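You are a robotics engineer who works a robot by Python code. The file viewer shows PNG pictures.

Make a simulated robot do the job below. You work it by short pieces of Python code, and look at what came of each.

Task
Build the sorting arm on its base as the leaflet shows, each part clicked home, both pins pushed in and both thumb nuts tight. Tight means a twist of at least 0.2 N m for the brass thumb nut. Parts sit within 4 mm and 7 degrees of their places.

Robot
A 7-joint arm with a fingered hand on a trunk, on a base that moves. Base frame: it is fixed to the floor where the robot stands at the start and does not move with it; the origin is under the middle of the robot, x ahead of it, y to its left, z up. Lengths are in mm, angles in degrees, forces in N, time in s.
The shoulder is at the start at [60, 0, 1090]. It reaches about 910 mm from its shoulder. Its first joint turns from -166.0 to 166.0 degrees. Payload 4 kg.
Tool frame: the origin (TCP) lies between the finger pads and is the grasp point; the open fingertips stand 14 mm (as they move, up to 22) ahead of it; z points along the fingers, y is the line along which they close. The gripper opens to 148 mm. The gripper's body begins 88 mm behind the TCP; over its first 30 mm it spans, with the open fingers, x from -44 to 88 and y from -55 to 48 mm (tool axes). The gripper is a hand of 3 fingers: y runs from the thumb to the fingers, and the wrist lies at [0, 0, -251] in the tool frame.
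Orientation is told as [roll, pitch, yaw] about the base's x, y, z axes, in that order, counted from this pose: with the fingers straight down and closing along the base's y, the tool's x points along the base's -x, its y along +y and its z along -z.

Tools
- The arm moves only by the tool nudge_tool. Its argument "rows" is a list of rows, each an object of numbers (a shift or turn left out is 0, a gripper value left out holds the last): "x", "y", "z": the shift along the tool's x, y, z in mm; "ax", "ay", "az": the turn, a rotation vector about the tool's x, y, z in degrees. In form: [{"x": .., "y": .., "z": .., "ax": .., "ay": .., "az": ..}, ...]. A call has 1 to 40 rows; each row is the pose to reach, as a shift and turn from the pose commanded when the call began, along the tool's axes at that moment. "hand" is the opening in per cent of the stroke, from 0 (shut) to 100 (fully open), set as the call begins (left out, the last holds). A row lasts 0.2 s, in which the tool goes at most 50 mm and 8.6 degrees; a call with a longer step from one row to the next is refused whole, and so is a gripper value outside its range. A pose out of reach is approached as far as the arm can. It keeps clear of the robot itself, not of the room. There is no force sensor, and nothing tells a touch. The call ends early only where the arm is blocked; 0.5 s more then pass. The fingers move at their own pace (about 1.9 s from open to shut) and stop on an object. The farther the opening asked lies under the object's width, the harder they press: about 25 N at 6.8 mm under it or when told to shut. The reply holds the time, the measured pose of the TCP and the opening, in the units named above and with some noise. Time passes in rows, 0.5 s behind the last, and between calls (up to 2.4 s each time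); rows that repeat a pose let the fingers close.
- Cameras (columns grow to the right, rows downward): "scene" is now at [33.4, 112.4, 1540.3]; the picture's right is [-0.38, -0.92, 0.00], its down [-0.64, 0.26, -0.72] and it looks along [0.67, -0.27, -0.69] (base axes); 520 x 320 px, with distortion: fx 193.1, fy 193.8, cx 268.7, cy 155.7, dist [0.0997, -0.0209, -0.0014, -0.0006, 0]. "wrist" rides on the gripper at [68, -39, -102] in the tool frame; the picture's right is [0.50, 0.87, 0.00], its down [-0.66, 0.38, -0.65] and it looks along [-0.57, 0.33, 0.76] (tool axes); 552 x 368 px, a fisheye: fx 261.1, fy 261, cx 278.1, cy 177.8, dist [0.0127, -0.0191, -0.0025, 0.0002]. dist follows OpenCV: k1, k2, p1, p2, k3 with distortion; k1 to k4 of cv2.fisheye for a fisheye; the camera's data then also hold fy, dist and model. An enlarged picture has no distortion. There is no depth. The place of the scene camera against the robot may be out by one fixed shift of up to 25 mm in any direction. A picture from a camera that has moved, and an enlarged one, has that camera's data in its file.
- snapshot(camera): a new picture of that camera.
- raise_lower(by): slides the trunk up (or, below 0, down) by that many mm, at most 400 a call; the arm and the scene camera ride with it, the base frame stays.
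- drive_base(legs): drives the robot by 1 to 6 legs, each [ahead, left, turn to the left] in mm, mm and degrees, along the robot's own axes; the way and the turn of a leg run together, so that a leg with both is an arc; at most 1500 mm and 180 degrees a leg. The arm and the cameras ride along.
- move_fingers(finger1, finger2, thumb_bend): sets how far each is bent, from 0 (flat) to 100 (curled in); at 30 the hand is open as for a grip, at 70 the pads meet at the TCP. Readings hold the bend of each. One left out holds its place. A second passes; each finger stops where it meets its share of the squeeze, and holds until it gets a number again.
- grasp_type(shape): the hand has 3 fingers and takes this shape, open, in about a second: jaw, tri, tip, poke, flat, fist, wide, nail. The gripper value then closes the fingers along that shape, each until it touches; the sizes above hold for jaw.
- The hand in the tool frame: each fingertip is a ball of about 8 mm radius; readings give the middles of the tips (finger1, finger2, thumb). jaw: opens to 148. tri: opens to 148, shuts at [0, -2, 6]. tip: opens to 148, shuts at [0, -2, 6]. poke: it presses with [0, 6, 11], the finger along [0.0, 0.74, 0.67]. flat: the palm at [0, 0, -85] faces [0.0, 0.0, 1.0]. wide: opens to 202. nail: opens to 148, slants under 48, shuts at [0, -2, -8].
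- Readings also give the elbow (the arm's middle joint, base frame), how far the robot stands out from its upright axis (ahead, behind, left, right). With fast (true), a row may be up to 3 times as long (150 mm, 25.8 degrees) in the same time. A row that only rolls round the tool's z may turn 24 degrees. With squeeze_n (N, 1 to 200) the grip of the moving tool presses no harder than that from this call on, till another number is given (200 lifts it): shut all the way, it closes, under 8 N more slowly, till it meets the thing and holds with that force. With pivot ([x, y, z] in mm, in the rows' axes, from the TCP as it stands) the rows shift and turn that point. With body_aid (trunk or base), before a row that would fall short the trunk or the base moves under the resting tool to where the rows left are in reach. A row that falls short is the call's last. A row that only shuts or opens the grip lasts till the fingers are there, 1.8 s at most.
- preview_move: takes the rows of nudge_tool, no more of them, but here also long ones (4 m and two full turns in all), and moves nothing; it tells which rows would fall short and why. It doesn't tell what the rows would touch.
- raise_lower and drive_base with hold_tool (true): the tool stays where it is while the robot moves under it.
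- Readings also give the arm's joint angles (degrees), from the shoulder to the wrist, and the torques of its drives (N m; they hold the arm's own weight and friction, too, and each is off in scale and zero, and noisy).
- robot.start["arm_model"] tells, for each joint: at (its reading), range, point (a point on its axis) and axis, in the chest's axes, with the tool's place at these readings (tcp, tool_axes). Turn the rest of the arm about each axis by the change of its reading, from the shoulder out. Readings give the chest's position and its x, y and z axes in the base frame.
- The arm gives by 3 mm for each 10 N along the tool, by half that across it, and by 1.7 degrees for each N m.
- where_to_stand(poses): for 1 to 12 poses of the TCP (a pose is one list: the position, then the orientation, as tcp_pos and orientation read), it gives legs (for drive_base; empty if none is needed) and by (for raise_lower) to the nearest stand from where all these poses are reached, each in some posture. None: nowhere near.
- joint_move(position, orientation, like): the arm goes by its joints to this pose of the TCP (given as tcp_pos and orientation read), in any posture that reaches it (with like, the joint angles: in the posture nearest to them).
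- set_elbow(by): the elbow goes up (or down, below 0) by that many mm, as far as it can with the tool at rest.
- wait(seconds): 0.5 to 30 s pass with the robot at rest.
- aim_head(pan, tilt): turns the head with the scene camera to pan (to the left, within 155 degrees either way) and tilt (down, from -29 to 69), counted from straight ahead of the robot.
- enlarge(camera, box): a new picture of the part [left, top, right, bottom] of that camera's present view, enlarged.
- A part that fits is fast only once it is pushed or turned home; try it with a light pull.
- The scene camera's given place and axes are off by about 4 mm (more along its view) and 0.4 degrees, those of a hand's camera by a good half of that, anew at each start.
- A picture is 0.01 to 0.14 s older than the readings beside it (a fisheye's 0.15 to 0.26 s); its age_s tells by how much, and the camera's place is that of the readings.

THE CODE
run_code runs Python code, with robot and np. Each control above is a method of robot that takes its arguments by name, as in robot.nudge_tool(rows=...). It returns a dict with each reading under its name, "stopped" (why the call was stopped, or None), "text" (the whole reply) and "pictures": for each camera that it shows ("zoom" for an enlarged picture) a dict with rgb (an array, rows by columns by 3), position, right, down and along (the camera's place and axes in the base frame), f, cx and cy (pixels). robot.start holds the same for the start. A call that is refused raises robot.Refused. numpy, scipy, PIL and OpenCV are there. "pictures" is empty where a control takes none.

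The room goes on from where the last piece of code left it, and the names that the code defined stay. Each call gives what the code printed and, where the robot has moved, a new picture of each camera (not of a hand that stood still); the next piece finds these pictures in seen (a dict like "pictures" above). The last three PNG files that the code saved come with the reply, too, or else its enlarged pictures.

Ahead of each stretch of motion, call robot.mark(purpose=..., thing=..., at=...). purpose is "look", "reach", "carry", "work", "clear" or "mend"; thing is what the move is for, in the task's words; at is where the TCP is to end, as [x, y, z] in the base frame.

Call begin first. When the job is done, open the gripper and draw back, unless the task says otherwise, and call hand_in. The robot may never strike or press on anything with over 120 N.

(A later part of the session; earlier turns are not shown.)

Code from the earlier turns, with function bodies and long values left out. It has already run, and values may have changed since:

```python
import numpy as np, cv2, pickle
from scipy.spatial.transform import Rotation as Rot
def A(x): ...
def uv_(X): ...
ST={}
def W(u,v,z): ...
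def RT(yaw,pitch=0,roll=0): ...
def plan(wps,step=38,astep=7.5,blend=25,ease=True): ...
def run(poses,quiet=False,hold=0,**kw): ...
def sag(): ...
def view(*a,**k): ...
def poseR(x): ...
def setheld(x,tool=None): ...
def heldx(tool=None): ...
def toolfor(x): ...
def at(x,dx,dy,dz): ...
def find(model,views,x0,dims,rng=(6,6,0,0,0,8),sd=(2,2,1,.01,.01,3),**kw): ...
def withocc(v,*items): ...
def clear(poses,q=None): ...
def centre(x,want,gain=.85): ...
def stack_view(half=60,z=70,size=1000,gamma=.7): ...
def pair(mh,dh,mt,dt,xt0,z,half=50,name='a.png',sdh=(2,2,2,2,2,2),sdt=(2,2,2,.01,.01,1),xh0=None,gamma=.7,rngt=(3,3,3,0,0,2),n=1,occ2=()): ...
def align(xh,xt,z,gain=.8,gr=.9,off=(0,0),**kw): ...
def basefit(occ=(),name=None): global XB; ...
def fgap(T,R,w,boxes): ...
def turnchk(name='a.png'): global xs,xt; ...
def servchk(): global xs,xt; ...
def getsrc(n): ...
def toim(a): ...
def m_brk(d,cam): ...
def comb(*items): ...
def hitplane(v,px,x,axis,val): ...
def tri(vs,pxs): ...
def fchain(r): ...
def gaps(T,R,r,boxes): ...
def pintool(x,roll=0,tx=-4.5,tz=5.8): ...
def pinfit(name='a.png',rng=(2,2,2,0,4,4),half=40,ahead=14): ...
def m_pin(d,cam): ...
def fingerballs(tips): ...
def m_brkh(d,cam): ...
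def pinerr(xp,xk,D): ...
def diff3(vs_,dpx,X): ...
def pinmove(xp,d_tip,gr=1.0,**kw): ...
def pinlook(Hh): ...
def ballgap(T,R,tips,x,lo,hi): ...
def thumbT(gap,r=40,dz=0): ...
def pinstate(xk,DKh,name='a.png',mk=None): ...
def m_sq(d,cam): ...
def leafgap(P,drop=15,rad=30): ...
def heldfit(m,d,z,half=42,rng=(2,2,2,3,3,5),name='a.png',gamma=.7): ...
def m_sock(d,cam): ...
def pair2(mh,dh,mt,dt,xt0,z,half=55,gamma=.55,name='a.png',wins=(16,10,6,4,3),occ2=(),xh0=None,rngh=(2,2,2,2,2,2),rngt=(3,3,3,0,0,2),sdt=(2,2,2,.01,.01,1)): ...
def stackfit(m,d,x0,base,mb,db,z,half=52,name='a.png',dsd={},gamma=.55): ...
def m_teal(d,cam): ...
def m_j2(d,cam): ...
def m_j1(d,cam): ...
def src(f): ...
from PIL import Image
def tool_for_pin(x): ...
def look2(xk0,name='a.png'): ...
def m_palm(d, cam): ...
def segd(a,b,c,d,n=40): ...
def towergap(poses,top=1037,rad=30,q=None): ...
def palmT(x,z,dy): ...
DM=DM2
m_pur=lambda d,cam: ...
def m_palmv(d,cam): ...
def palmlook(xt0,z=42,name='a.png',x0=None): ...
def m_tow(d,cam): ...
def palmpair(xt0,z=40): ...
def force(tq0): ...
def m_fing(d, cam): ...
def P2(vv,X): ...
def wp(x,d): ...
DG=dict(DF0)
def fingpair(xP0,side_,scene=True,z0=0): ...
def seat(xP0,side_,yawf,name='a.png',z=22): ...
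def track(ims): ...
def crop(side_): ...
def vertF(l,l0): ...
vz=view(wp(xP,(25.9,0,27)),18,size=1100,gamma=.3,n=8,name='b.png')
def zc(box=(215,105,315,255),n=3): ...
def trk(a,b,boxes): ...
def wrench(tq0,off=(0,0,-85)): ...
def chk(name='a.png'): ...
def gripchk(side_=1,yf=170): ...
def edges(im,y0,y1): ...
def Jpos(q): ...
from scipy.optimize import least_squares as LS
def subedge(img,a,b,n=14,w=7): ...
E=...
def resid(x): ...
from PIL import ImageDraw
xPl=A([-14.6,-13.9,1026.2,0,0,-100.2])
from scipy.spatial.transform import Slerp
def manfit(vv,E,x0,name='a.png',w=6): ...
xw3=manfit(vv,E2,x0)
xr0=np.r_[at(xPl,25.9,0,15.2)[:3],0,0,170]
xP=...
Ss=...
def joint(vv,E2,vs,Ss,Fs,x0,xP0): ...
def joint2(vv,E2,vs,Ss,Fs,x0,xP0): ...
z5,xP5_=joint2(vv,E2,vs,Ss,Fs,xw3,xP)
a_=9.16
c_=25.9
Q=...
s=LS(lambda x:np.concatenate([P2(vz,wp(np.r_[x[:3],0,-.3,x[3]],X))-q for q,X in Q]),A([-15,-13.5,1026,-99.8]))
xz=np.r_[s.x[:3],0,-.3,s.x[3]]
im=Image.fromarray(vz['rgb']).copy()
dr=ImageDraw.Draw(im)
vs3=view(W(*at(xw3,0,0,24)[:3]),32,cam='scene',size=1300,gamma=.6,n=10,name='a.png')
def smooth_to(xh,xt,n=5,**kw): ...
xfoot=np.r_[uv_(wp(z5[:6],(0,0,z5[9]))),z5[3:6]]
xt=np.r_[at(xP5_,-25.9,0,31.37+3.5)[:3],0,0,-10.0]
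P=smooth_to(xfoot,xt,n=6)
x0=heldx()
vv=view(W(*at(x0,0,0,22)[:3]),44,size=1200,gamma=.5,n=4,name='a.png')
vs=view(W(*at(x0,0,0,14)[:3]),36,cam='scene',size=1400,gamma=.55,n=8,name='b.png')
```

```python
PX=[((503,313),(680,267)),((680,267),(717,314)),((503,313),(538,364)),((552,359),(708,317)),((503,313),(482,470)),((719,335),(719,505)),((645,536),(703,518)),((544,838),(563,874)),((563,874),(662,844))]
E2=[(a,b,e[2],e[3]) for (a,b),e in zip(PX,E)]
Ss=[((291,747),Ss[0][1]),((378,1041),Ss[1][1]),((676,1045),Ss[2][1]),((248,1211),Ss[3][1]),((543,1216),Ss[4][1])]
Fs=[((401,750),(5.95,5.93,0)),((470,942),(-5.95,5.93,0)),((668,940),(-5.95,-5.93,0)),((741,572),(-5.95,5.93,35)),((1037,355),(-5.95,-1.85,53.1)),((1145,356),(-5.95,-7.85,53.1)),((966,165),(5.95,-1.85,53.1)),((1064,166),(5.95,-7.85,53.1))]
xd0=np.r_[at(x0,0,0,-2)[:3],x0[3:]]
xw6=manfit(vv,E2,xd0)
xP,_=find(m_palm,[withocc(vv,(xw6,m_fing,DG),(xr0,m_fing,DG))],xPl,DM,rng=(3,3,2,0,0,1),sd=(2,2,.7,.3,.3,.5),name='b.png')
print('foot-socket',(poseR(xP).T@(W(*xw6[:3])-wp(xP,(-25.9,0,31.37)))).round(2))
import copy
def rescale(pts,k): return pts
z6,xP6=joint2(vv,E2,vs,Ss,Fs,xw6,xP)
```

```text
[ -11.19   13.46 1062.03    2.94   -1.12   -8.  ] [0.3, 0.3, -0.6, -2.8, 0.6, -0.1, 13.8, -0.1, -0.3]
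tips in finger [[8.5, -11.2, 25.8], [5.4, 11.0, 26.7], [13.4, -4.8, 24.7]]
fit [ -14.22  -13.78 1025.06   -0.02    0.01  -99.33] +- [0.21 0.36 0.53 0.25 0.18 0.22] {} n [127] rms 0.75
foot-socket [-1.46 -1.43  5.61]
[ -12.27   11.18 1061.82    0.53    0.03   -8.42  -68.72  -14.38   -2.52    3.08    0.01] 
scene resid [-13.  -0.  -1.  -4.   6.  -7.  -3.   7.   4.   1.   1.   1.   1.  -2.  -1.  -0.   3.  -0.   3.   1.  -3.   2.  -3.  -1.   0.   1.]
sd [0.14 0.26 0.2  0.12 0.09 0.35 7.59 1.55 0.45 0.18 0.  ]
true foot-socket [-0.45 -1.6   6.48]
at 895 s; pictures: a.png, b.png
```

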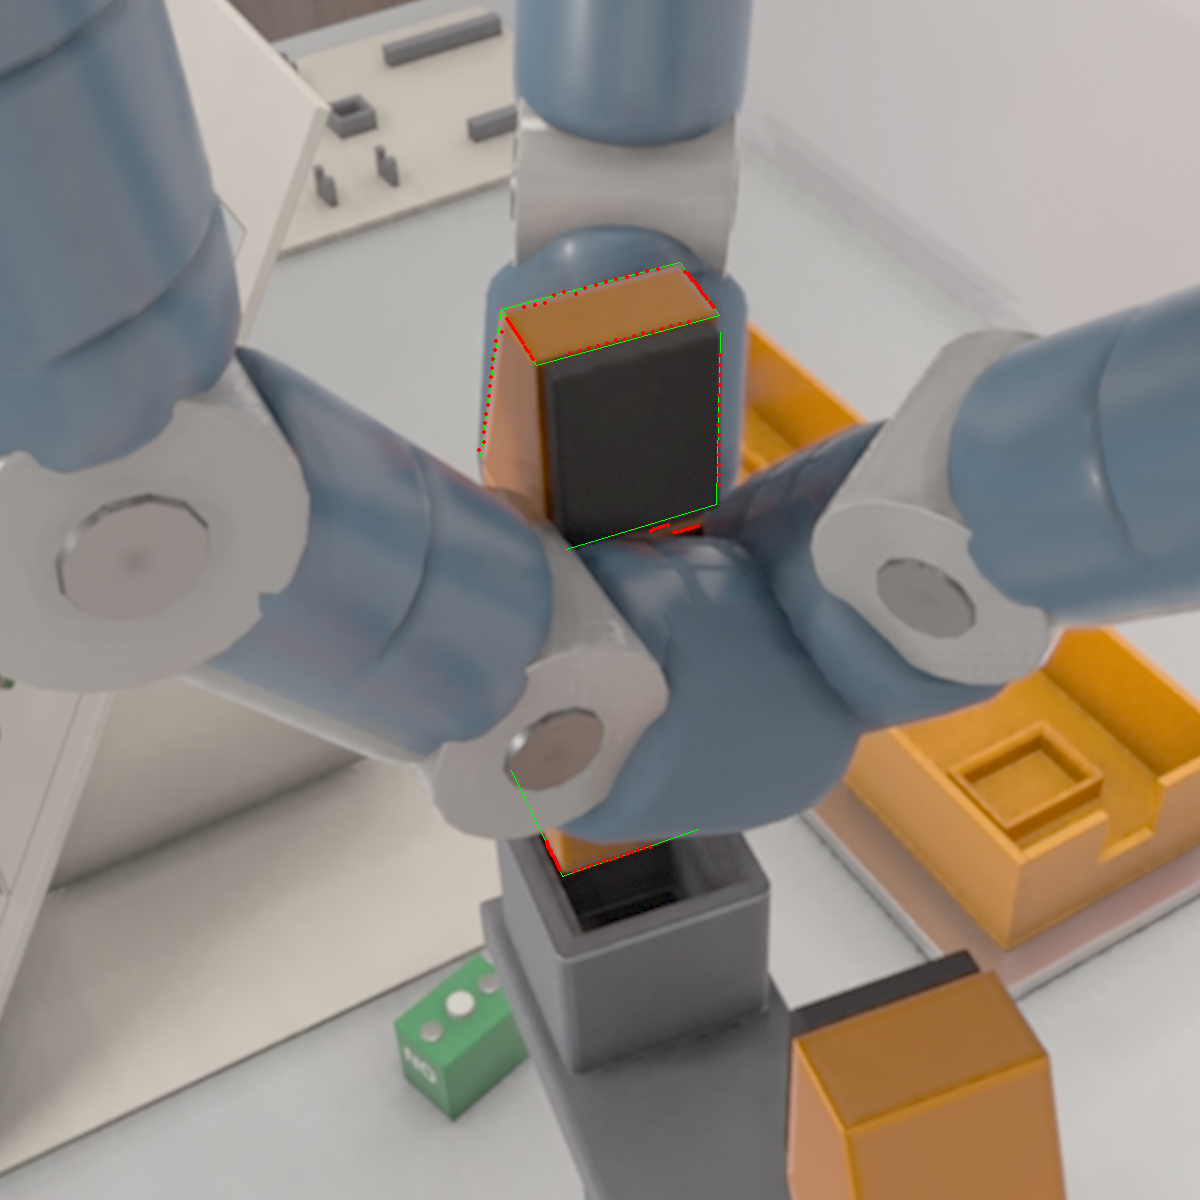

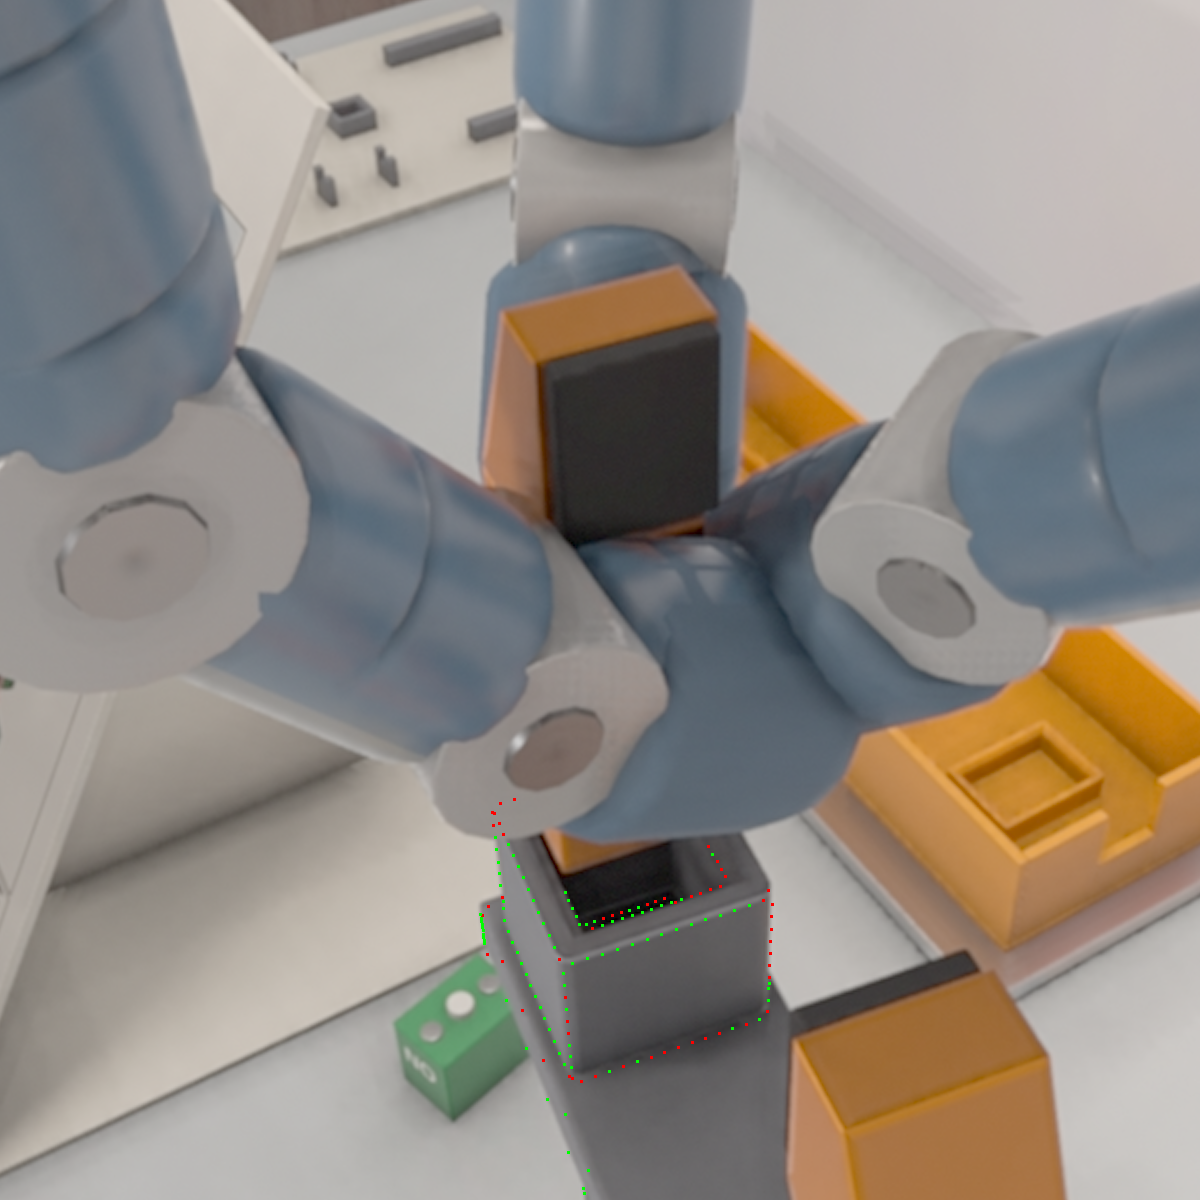

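```python
xfoot=np.r_[uv_(wp(z6[:6],(0,0,z6[9]))),z6[3:6]]
xt=np.r_[xfoot[:3]+A([1.45,-0.7,-5.0]),0,0,-9.8]
P=smooth_to(xfoot,xt,n=3)
tq0=ST['r']['joint torques']
run(P,hold=1); force(tq0); print(ST['r']['fingertips'])
Cs=W(*at(x0,0,0,14)[:3])
vsA=view(Cs,36,cam='scene',size=1400,gamma=.55,n=6,name='b.png')
vv=view(W(*at(x0,0,0,12)[:3]),30,size=1000,gamma=.45,n=4,name='a.png')
```

```text
held [12.97  4.14 24.15]
t896 uvz [   0.7     9.02 1084.4 ] rpy [  4.87 -10.29  25.39] err [ 0.62  1.93 -2.21] [0.11 0.33 0.18] w 7.4 q [ -6  32 -77 110  42  74 158] elb [ -82  273 1434] chest z 1151.3
force by hand (u,v,z) [-0.1  0.   0.3]
[[7.3, -7.2, 1.3], [-2.9, 12.7, 3.0], [-0.2, -4.9, 3.6]]
at 896 s; pictures: scene, wrist, b.png, a.png
```

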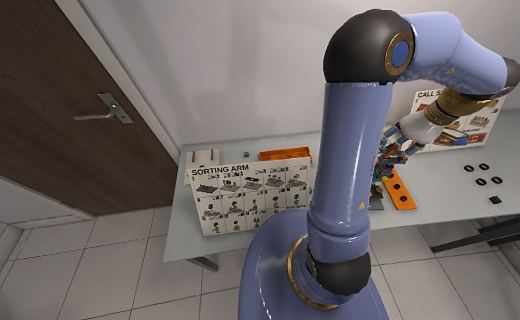

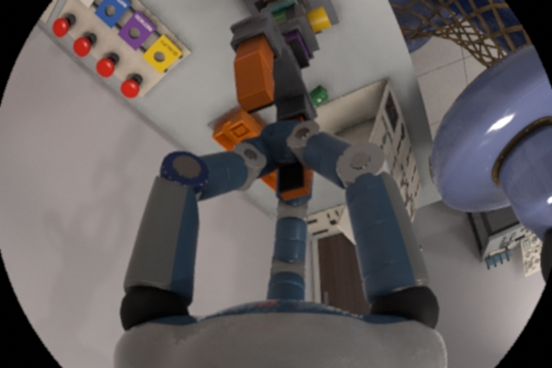

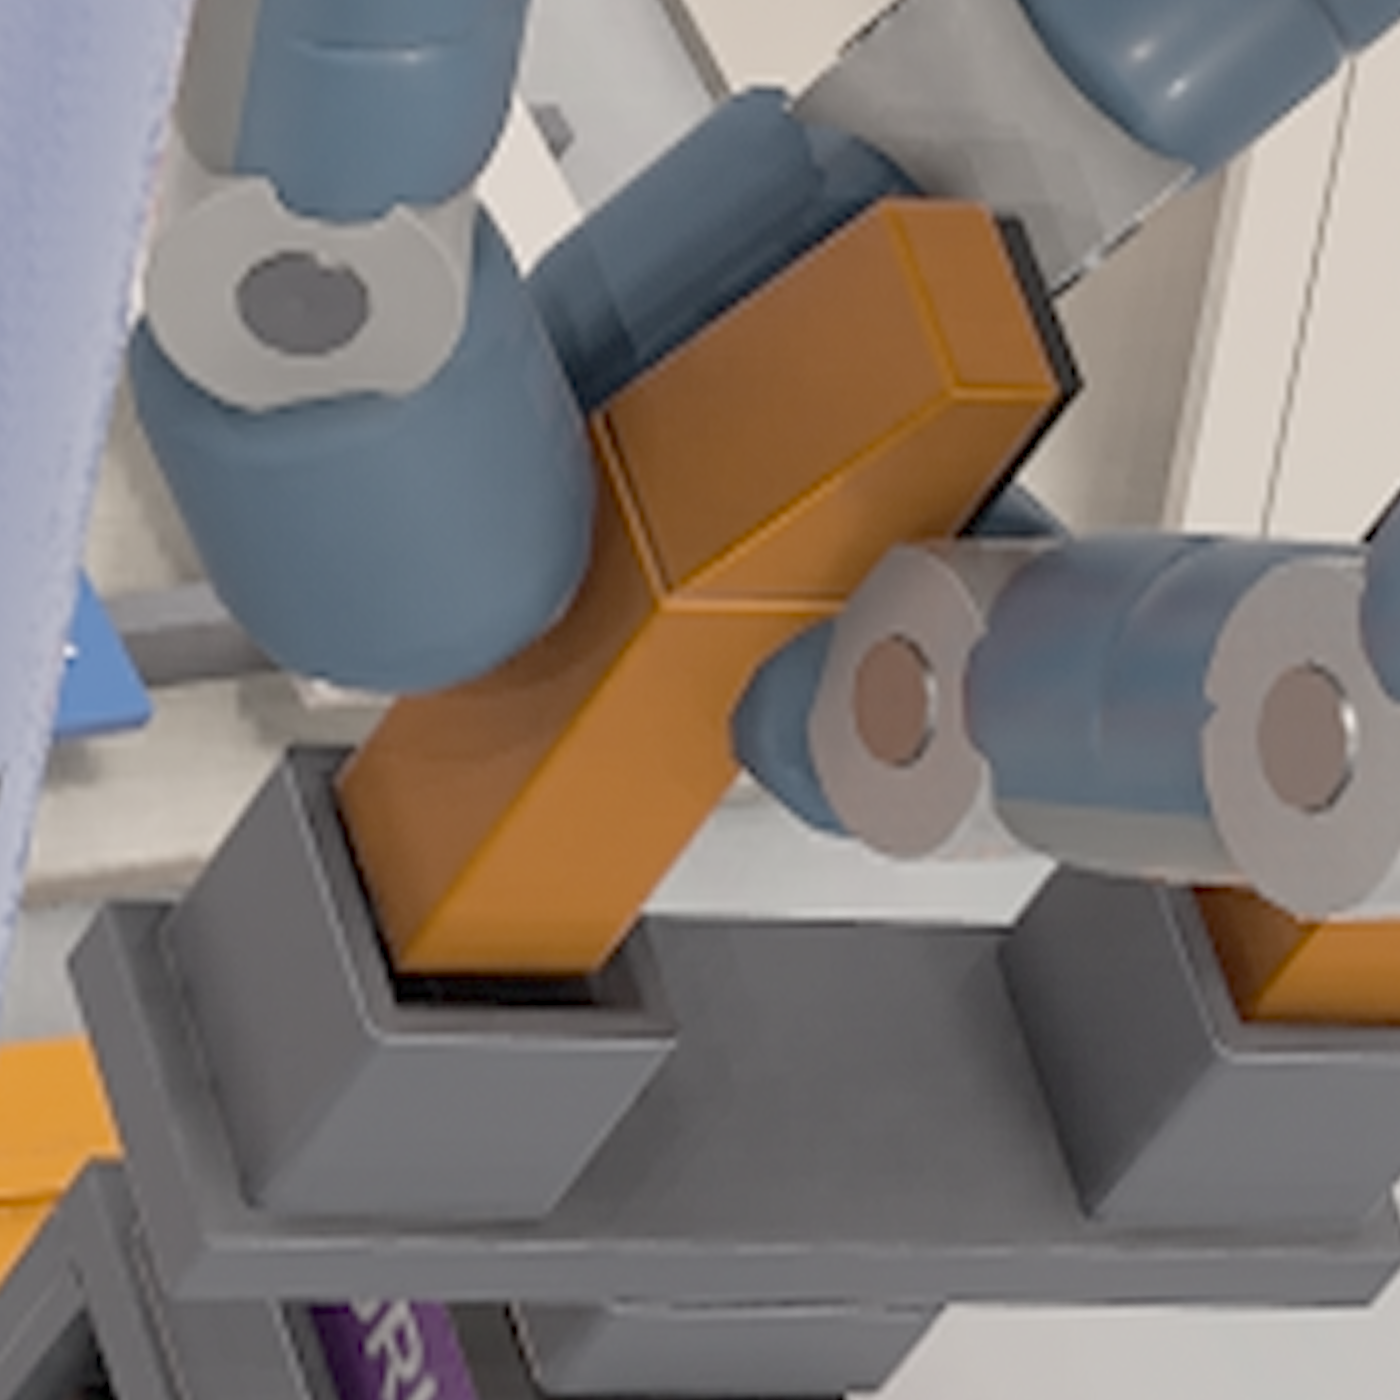

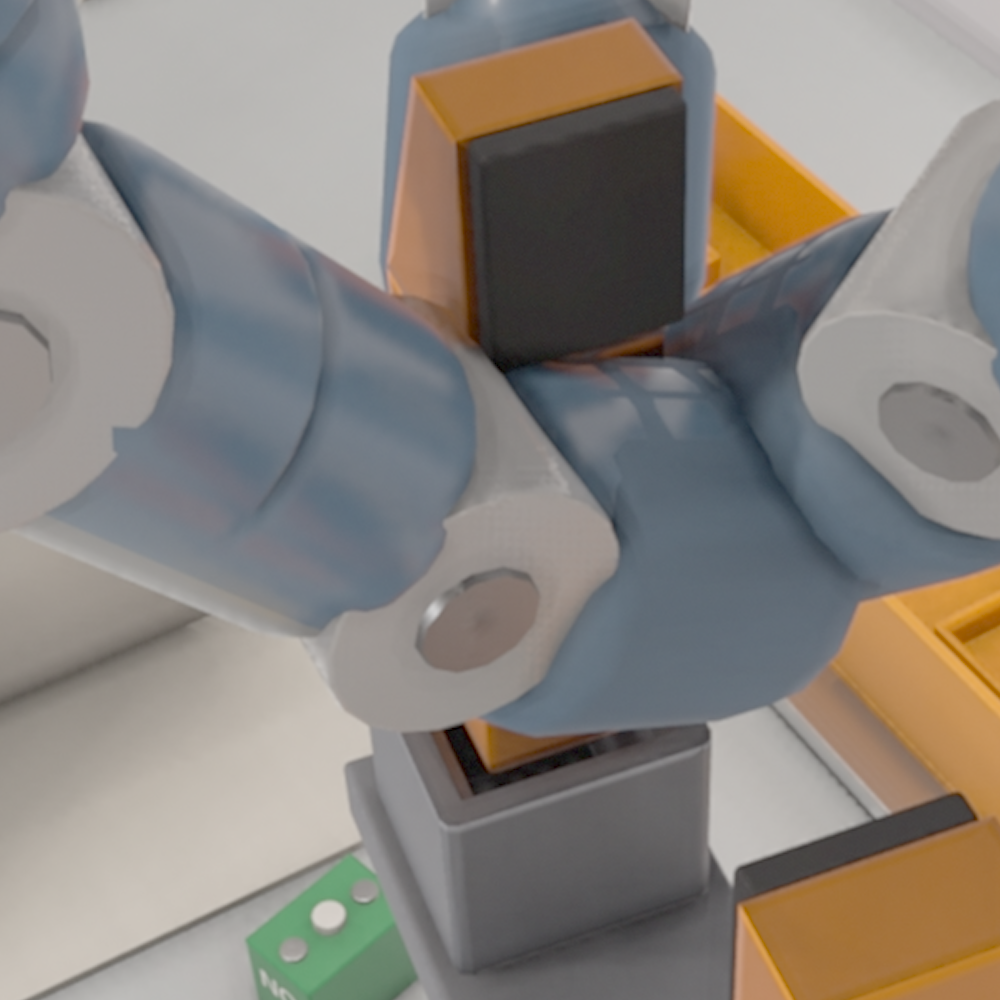

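```python
p=uv_(ST['cT']); R_=ST['cR']
run([(W(p[0]-1.0,p[1]-0.8,p[2]+0.2),R_),(W(p[0]-1.0,p[1]-0.8,p[2]-1.5),R_),(W(p[0]-1.0,p[1]-0.8,p[2]-4),R_),(W(p[0]-1.0,p[1]-0.8,p[2]-7.5),R_),(W(p[0]-1.0,p[1]-0.8,p[2]-11),R_)],hold=1)
force(tq0); print(ST['r']['fingertips'])
vsB=view(Cs,36,cam='scene',size=1400,gamma=.55,n=4,name='b.png')
vv=view(W(*at(x0,0,0,4)[:3]),34,size=1000,gamma=.45,n=2,name='a.png')
```

```text
t898 uvz [  -1.26    8.6  1074.14] rpy [  4.87 -10.17  25.42] err [-0.34  2.31 -1.48] [0.06 0.43 0.21] w 7.4 q [ -5  32 -76 111  43  73 156] elb [ -77  270 1430] chest z 1151.3
force by hand (u,v,z) [-0.3  0.   1.2]
[[7.3, -7.2, 1.3], [-2.9, 12.7, 3.0], [-0.2, -4.9, 3.6]]
at 898 s; pictures: scene, wrist, b.png, a.png
```

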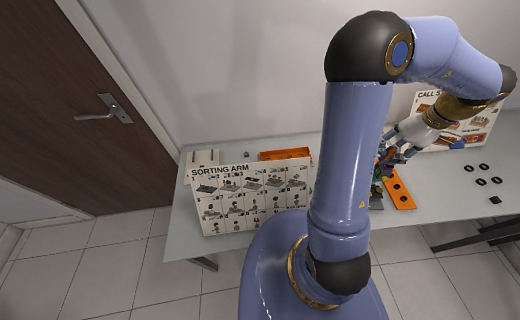

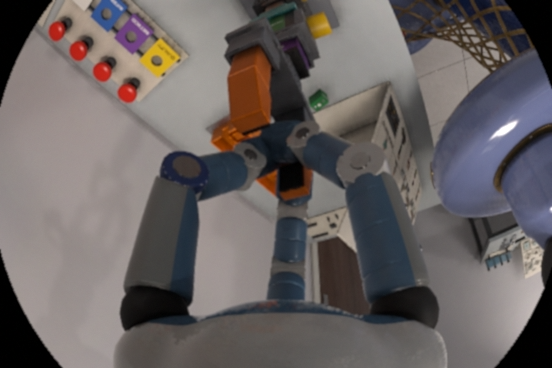

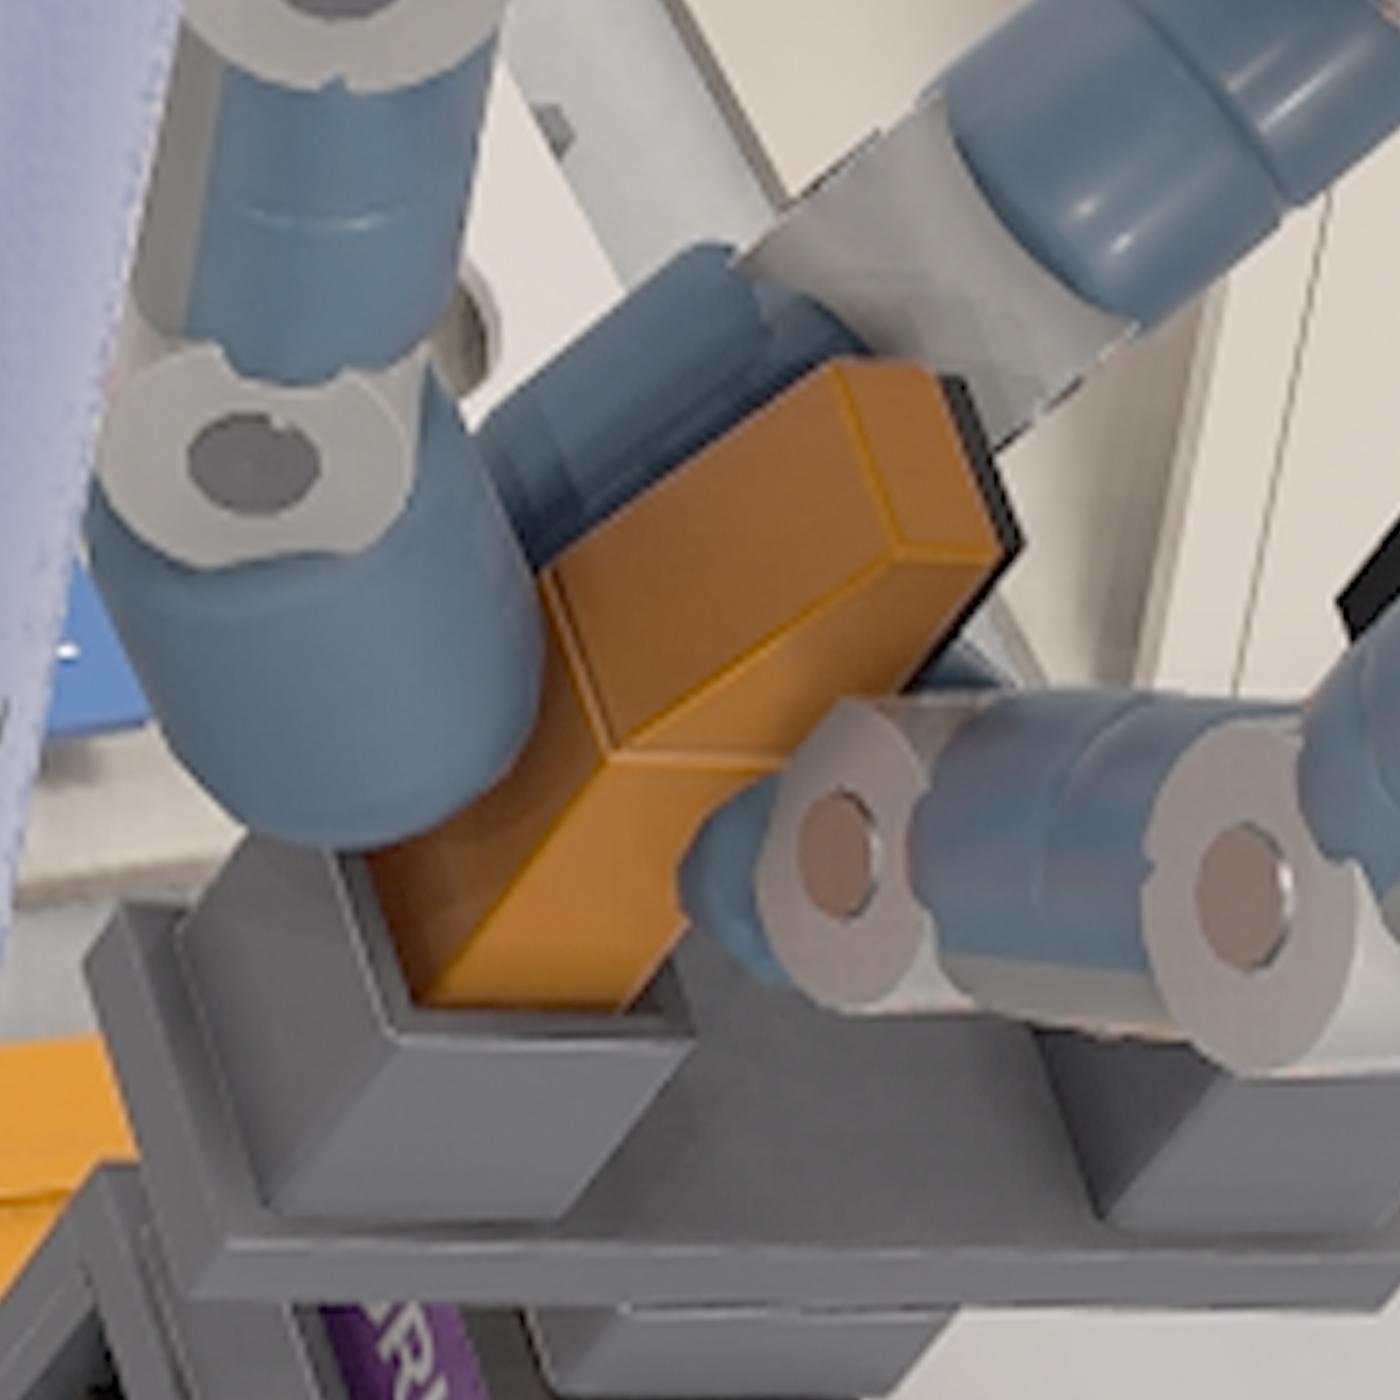

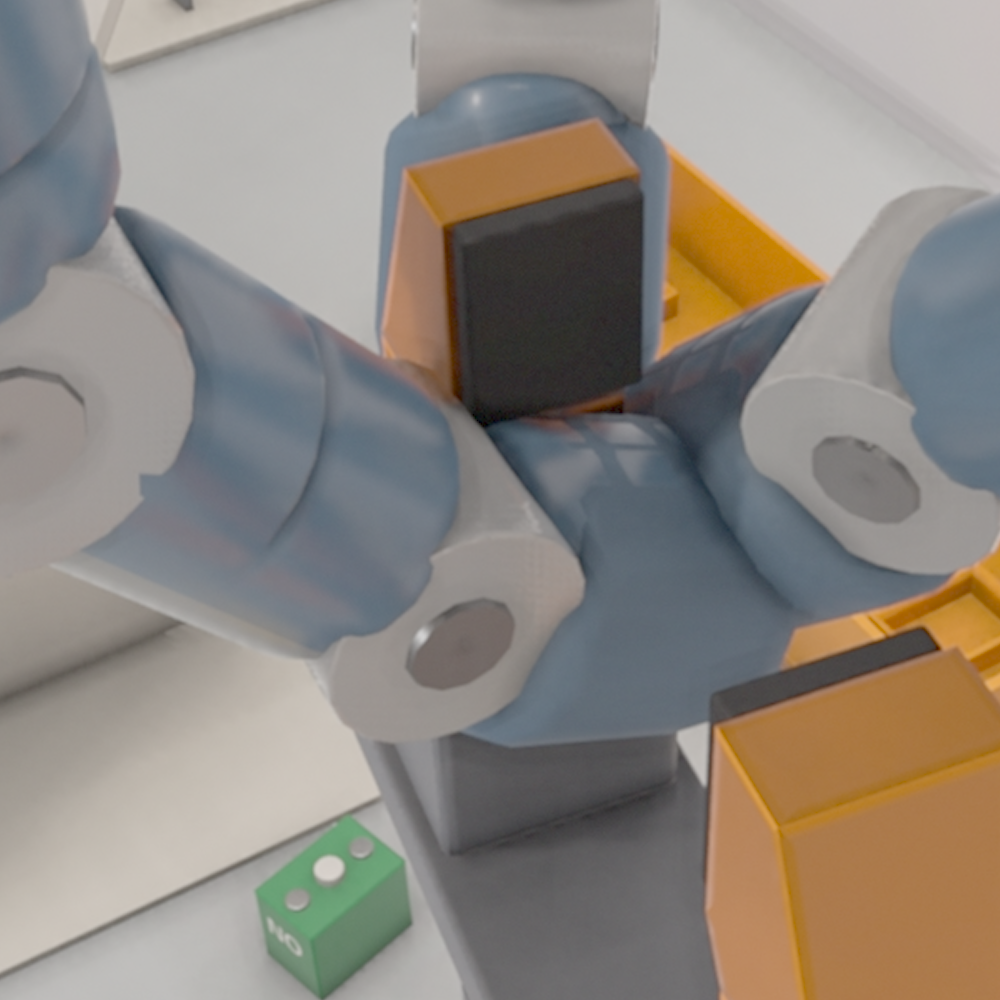

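```python
p=uv_(ST['cT']); R_=ST['cR']
run([(W(p[0]+0.1,p[1]+0.6,p[2]-2.5),R_)],quiet=True); force(tq0)
p=uv_(ST['cT'])
robot.mark(purpose="clear",thing="first orange finger",at=[float(a) for a in W(p[0]-0.7,p[1]-4,p[2])])
run([(W(p[0]-0.4,p[1]-2.5,p[2]),R_),(W(p[0]-0.7,p[1]-4,p[2]),R_),(W(p[0]-0.7,p[1]-4,p[2]),R_),(W(p[0]-0.7,p[1]-4,p[2]),R_)],hand=75)
print(ST['r']['fingertips'])
vsC=view(Cs,36,cam='scene',size=1400,gamma=.55,n=6,name='b.png')
vv=view(wp(xPl,(-8,0,36)),50,size=1100,gamma=.5,n=2,name='a.png')
```

```text
force by hand (u,v,z) [-0.4  0.1 -0. ]
t900 uvz [  -0.76    5.22 1071.17] rpy [  4.8  -10.23  25.39] err [ 0.76  2.33 -1.95] [0.02 0.35 0.17] w 59.4 q [ -4  33 -75 111  43  73 156] elb [ -76  265 1429] chest z 1151.3
[[34.2, 16.2, 6.0], [-33.4, 19.9, 5.5], [1.3, -38.2, 6.4]]
at 900 s; pictures: scene, wrist, b.png, a.png
```

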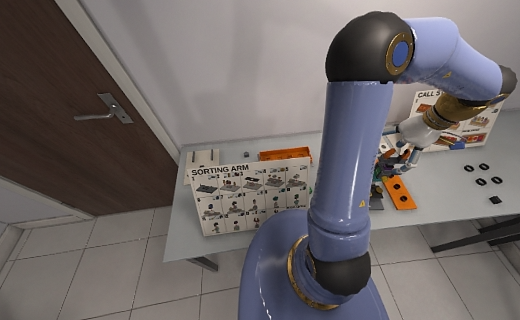

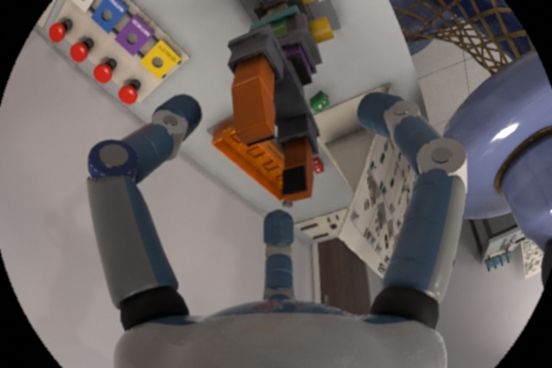

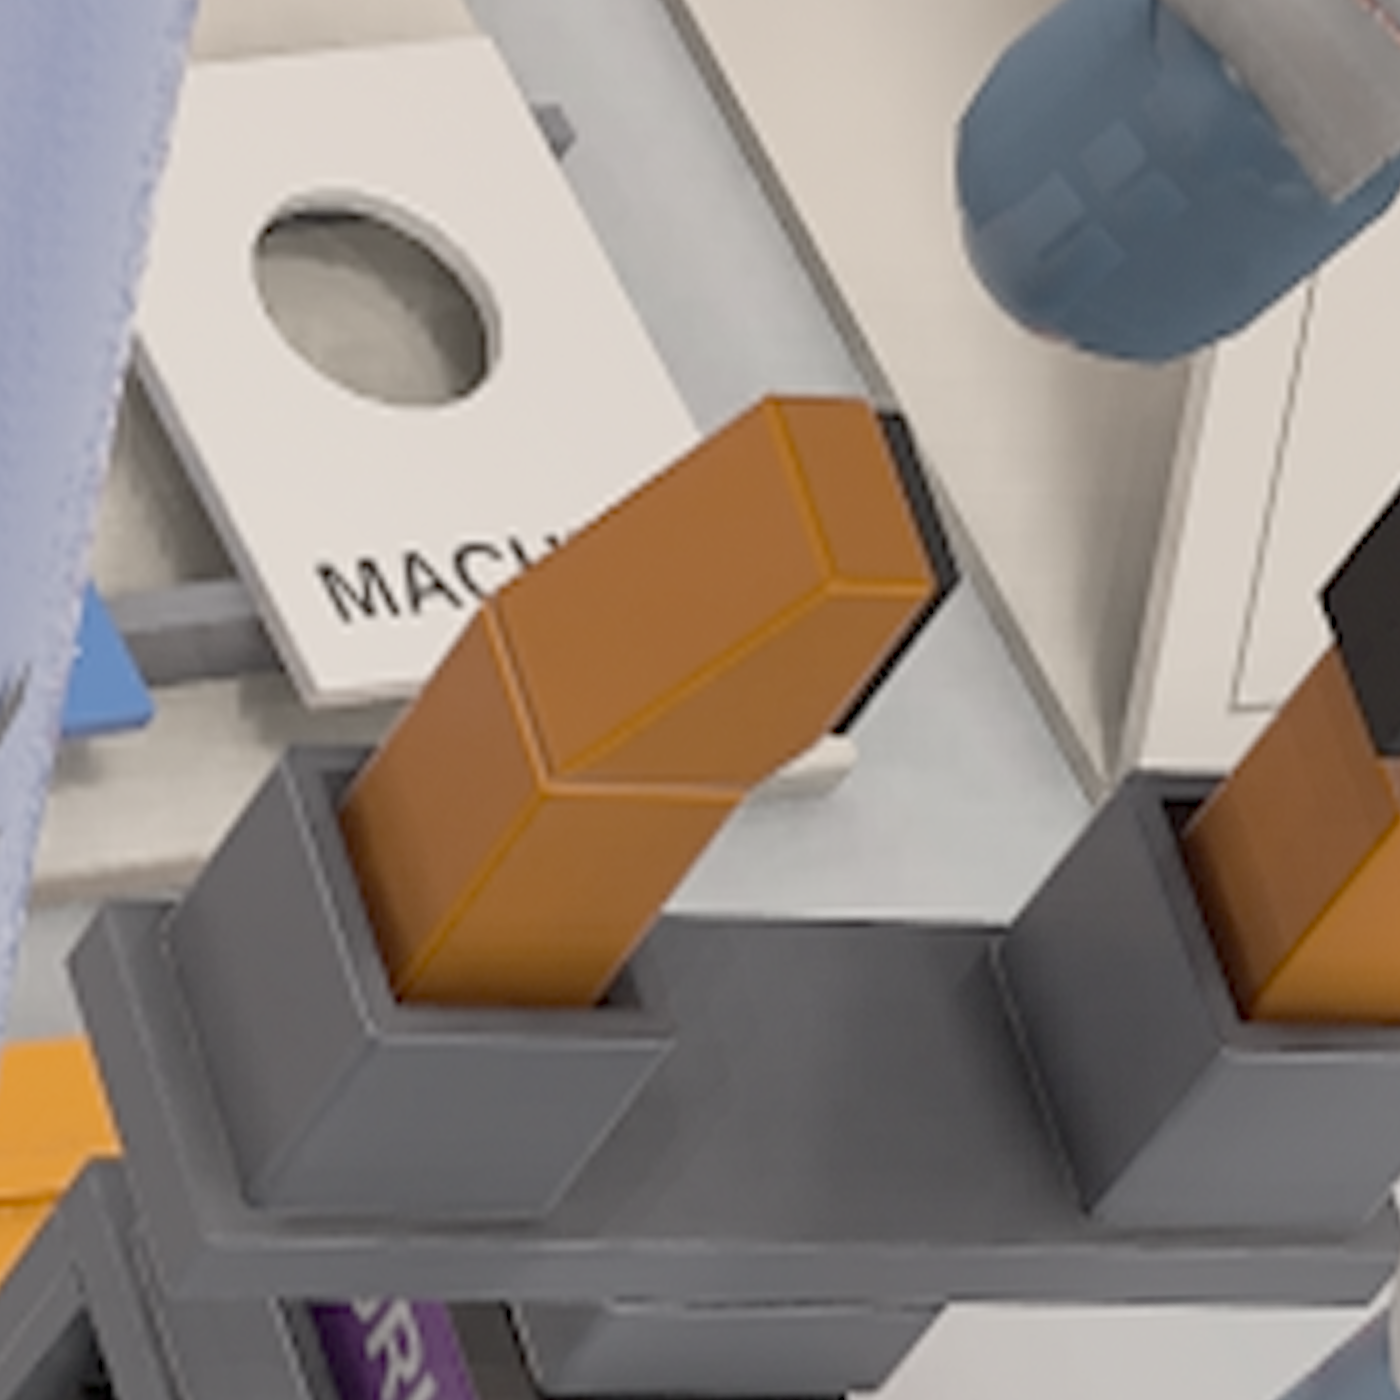

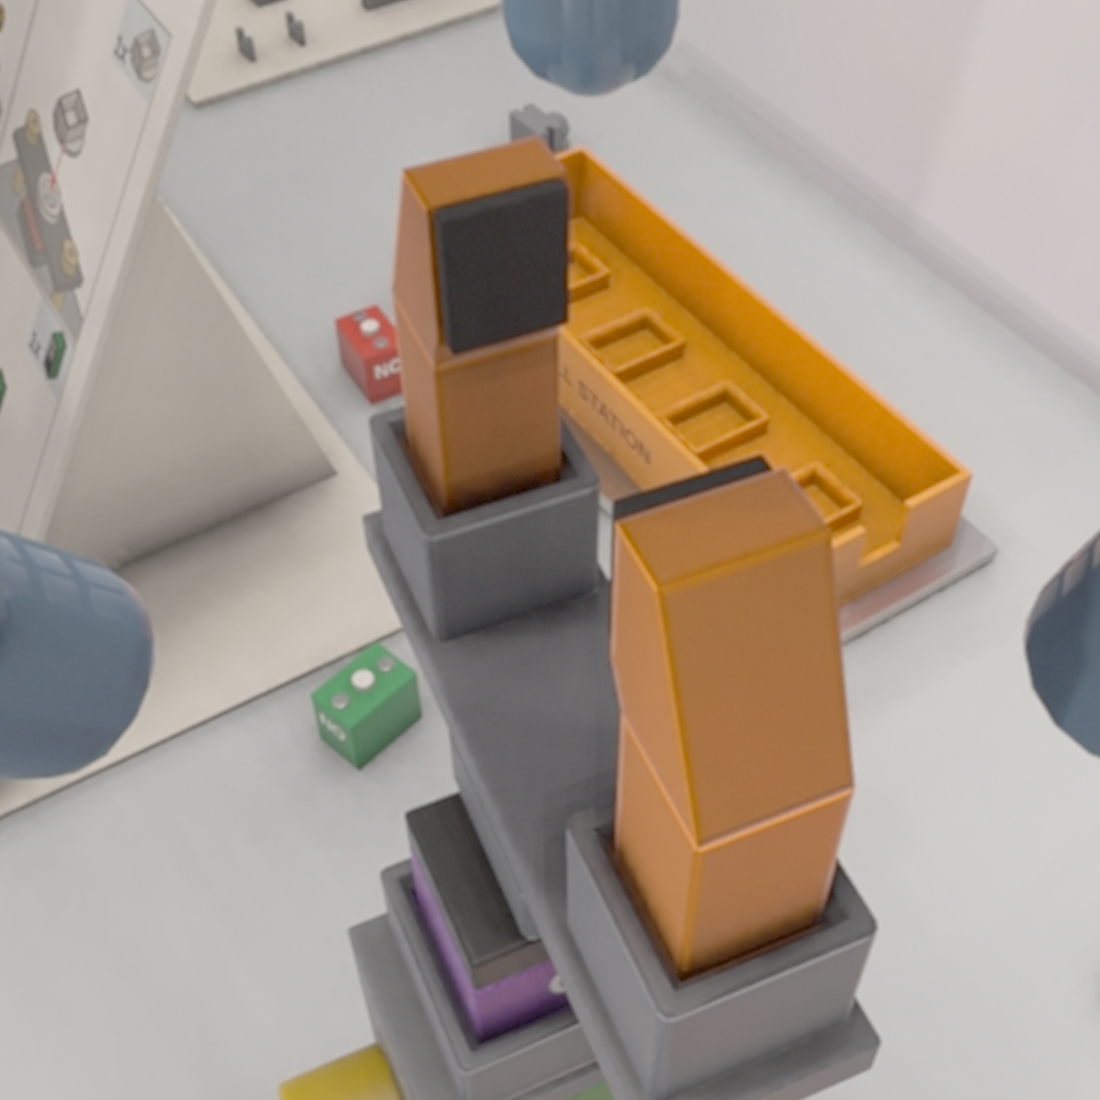

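```python
g=A([-10.3,-16.2])
P=plan([(W(g[0],g[1],1064),RT(20)),(W(g[0],g[1],1014),RT(20))],step=14,astep=5,blend=8)
clear(P)
tips75=A([[55.4,32.4,6.7],[-54.7,31.0,5.9],[-0.4,-62.6,5.6]])
mn=99
for T_,Rr in P:
    for tp in tips75:
        X=poseR(xPl).T@(T_+Rr@tp-W(*xPl[:3]))
        mn=min(mn,np.hypot(max(abs(X[0])-38,0),max(abs(X[1])-11,0)))
print('min tip distance to the palm outline',round(mn,1))
assert mn>15
robot.mark(purpose="reach",thing="both orange fingers, press with the palm",at=[float(a) for a in P[-1][0]])
run(P,hold=1)
v=view(wp(xPl,(0,0,30)),55,size=1100,gamma=.55,n=2)
xl0=np.r_[at(xPl,-25.9,0,15.2)[:3],0,0,-10.1]
xP7,_=find(m_palm,[withocc(v,(xr0,m_fing,DG),(xl0,m_fing,DG))],xPl,DM,rng=(3,3,3,0,0,1),sd=(2,2,2,1,1,1),name='a.png')
print(poseR(xP7).T@(ST['T']-W(*xP7[:3])))
```

```text
gaps {'fore': 293, 'upper': 276, 'hand': 223, 'fing': 195, 'cam': 341} q end [ -7.  41. -74. 115.  46.  61. 160.]
min tip distance to the palm outline 29.3
t902 uvz [ -10.29  -15.3  1010.92] rpy [ 0.19  0.26 19.75] err [ 0.01  0.9  -3.08] [ 0.09  0.31 -0.25] w 109.7 q [ -6  41 -74 115  46  61 160] elb [ -37  277 1398] chest z 1151.3
fit [ -14.51  -14.22 1026.04   -0.13    0.26 -100.22] +- [0.1  0.11 0.13 0.11 0.16 0.08] {} n [316] rms 0.87
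[  0.26   4.41 -15.1 ]
at 902 s; pictures: scene, wrist, a.png
```

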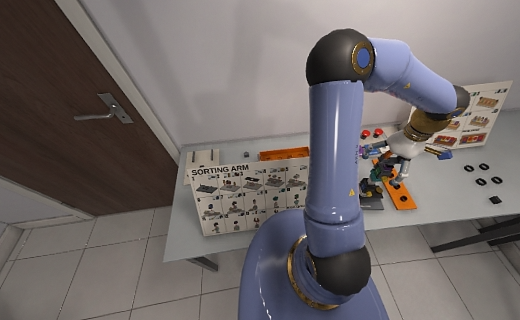

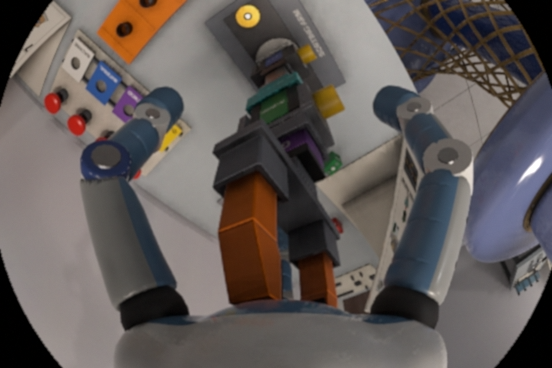

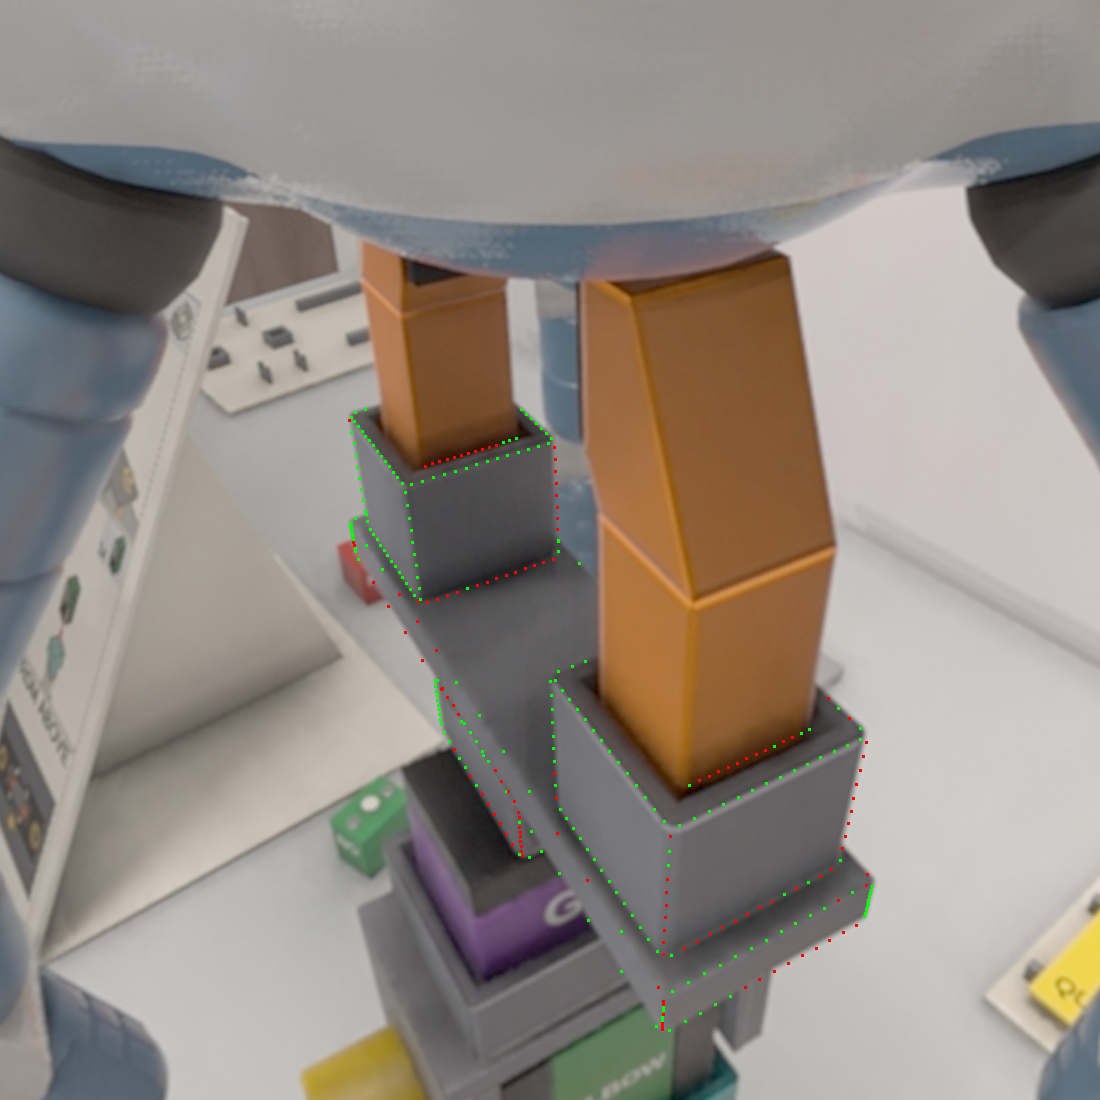

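```python
tq0=ST['r']['joint torques']
p=uv_(ST['cT']); R_=ST['cR']
robot.mark(purpose="work",thing="both orange fingers, press home",at=[float(a) for a in W(p[0],p[1],1003)])
run([(W(p[0],p[1],z),R_) for z in (1010,1007,1004,1001,998,995,992)],hold=1)
force(tq0)
v=view(wp(xPl,(0,0,30)),55,size=1100,gamma=.55,n=2)
xP8,_=find(m_palm,[withocc(v,(xr0,m_fing,DG),(xl0,m_fing,DG))],xPl,DM,rng=(3,3,3,0,0,1),sd=(2,2,2,1,1,1),name='a.png')
print(poseR(xP8).T@(ST['T']-W(*xP8[:3])),ST['r']['stopped'])
```

```text
t904 uvz [ -11.39  -14.11 1002.05] rpy [-0.02  0.45 19.68] err [-1.09  2.09 10.05] [-0.17  0.42 -0.32] w 109.7 q [ -5  42 -72 115  47  60 160] elb [ -30  275 1394] chest z 1151.4
force by hand (u,v,z) [  1.2  -0.2 -36.1]
fit [ -14.95  -12.86 1025.8    -0.25   -0.07 -100.34] +- [0.1  0.11 0.11 0.1  0.15 0.08] {} n [320] rms 0.84
[  0.49   3.68 -23.76] None
at 904 s; pictures: scene, wrist, a.png
```

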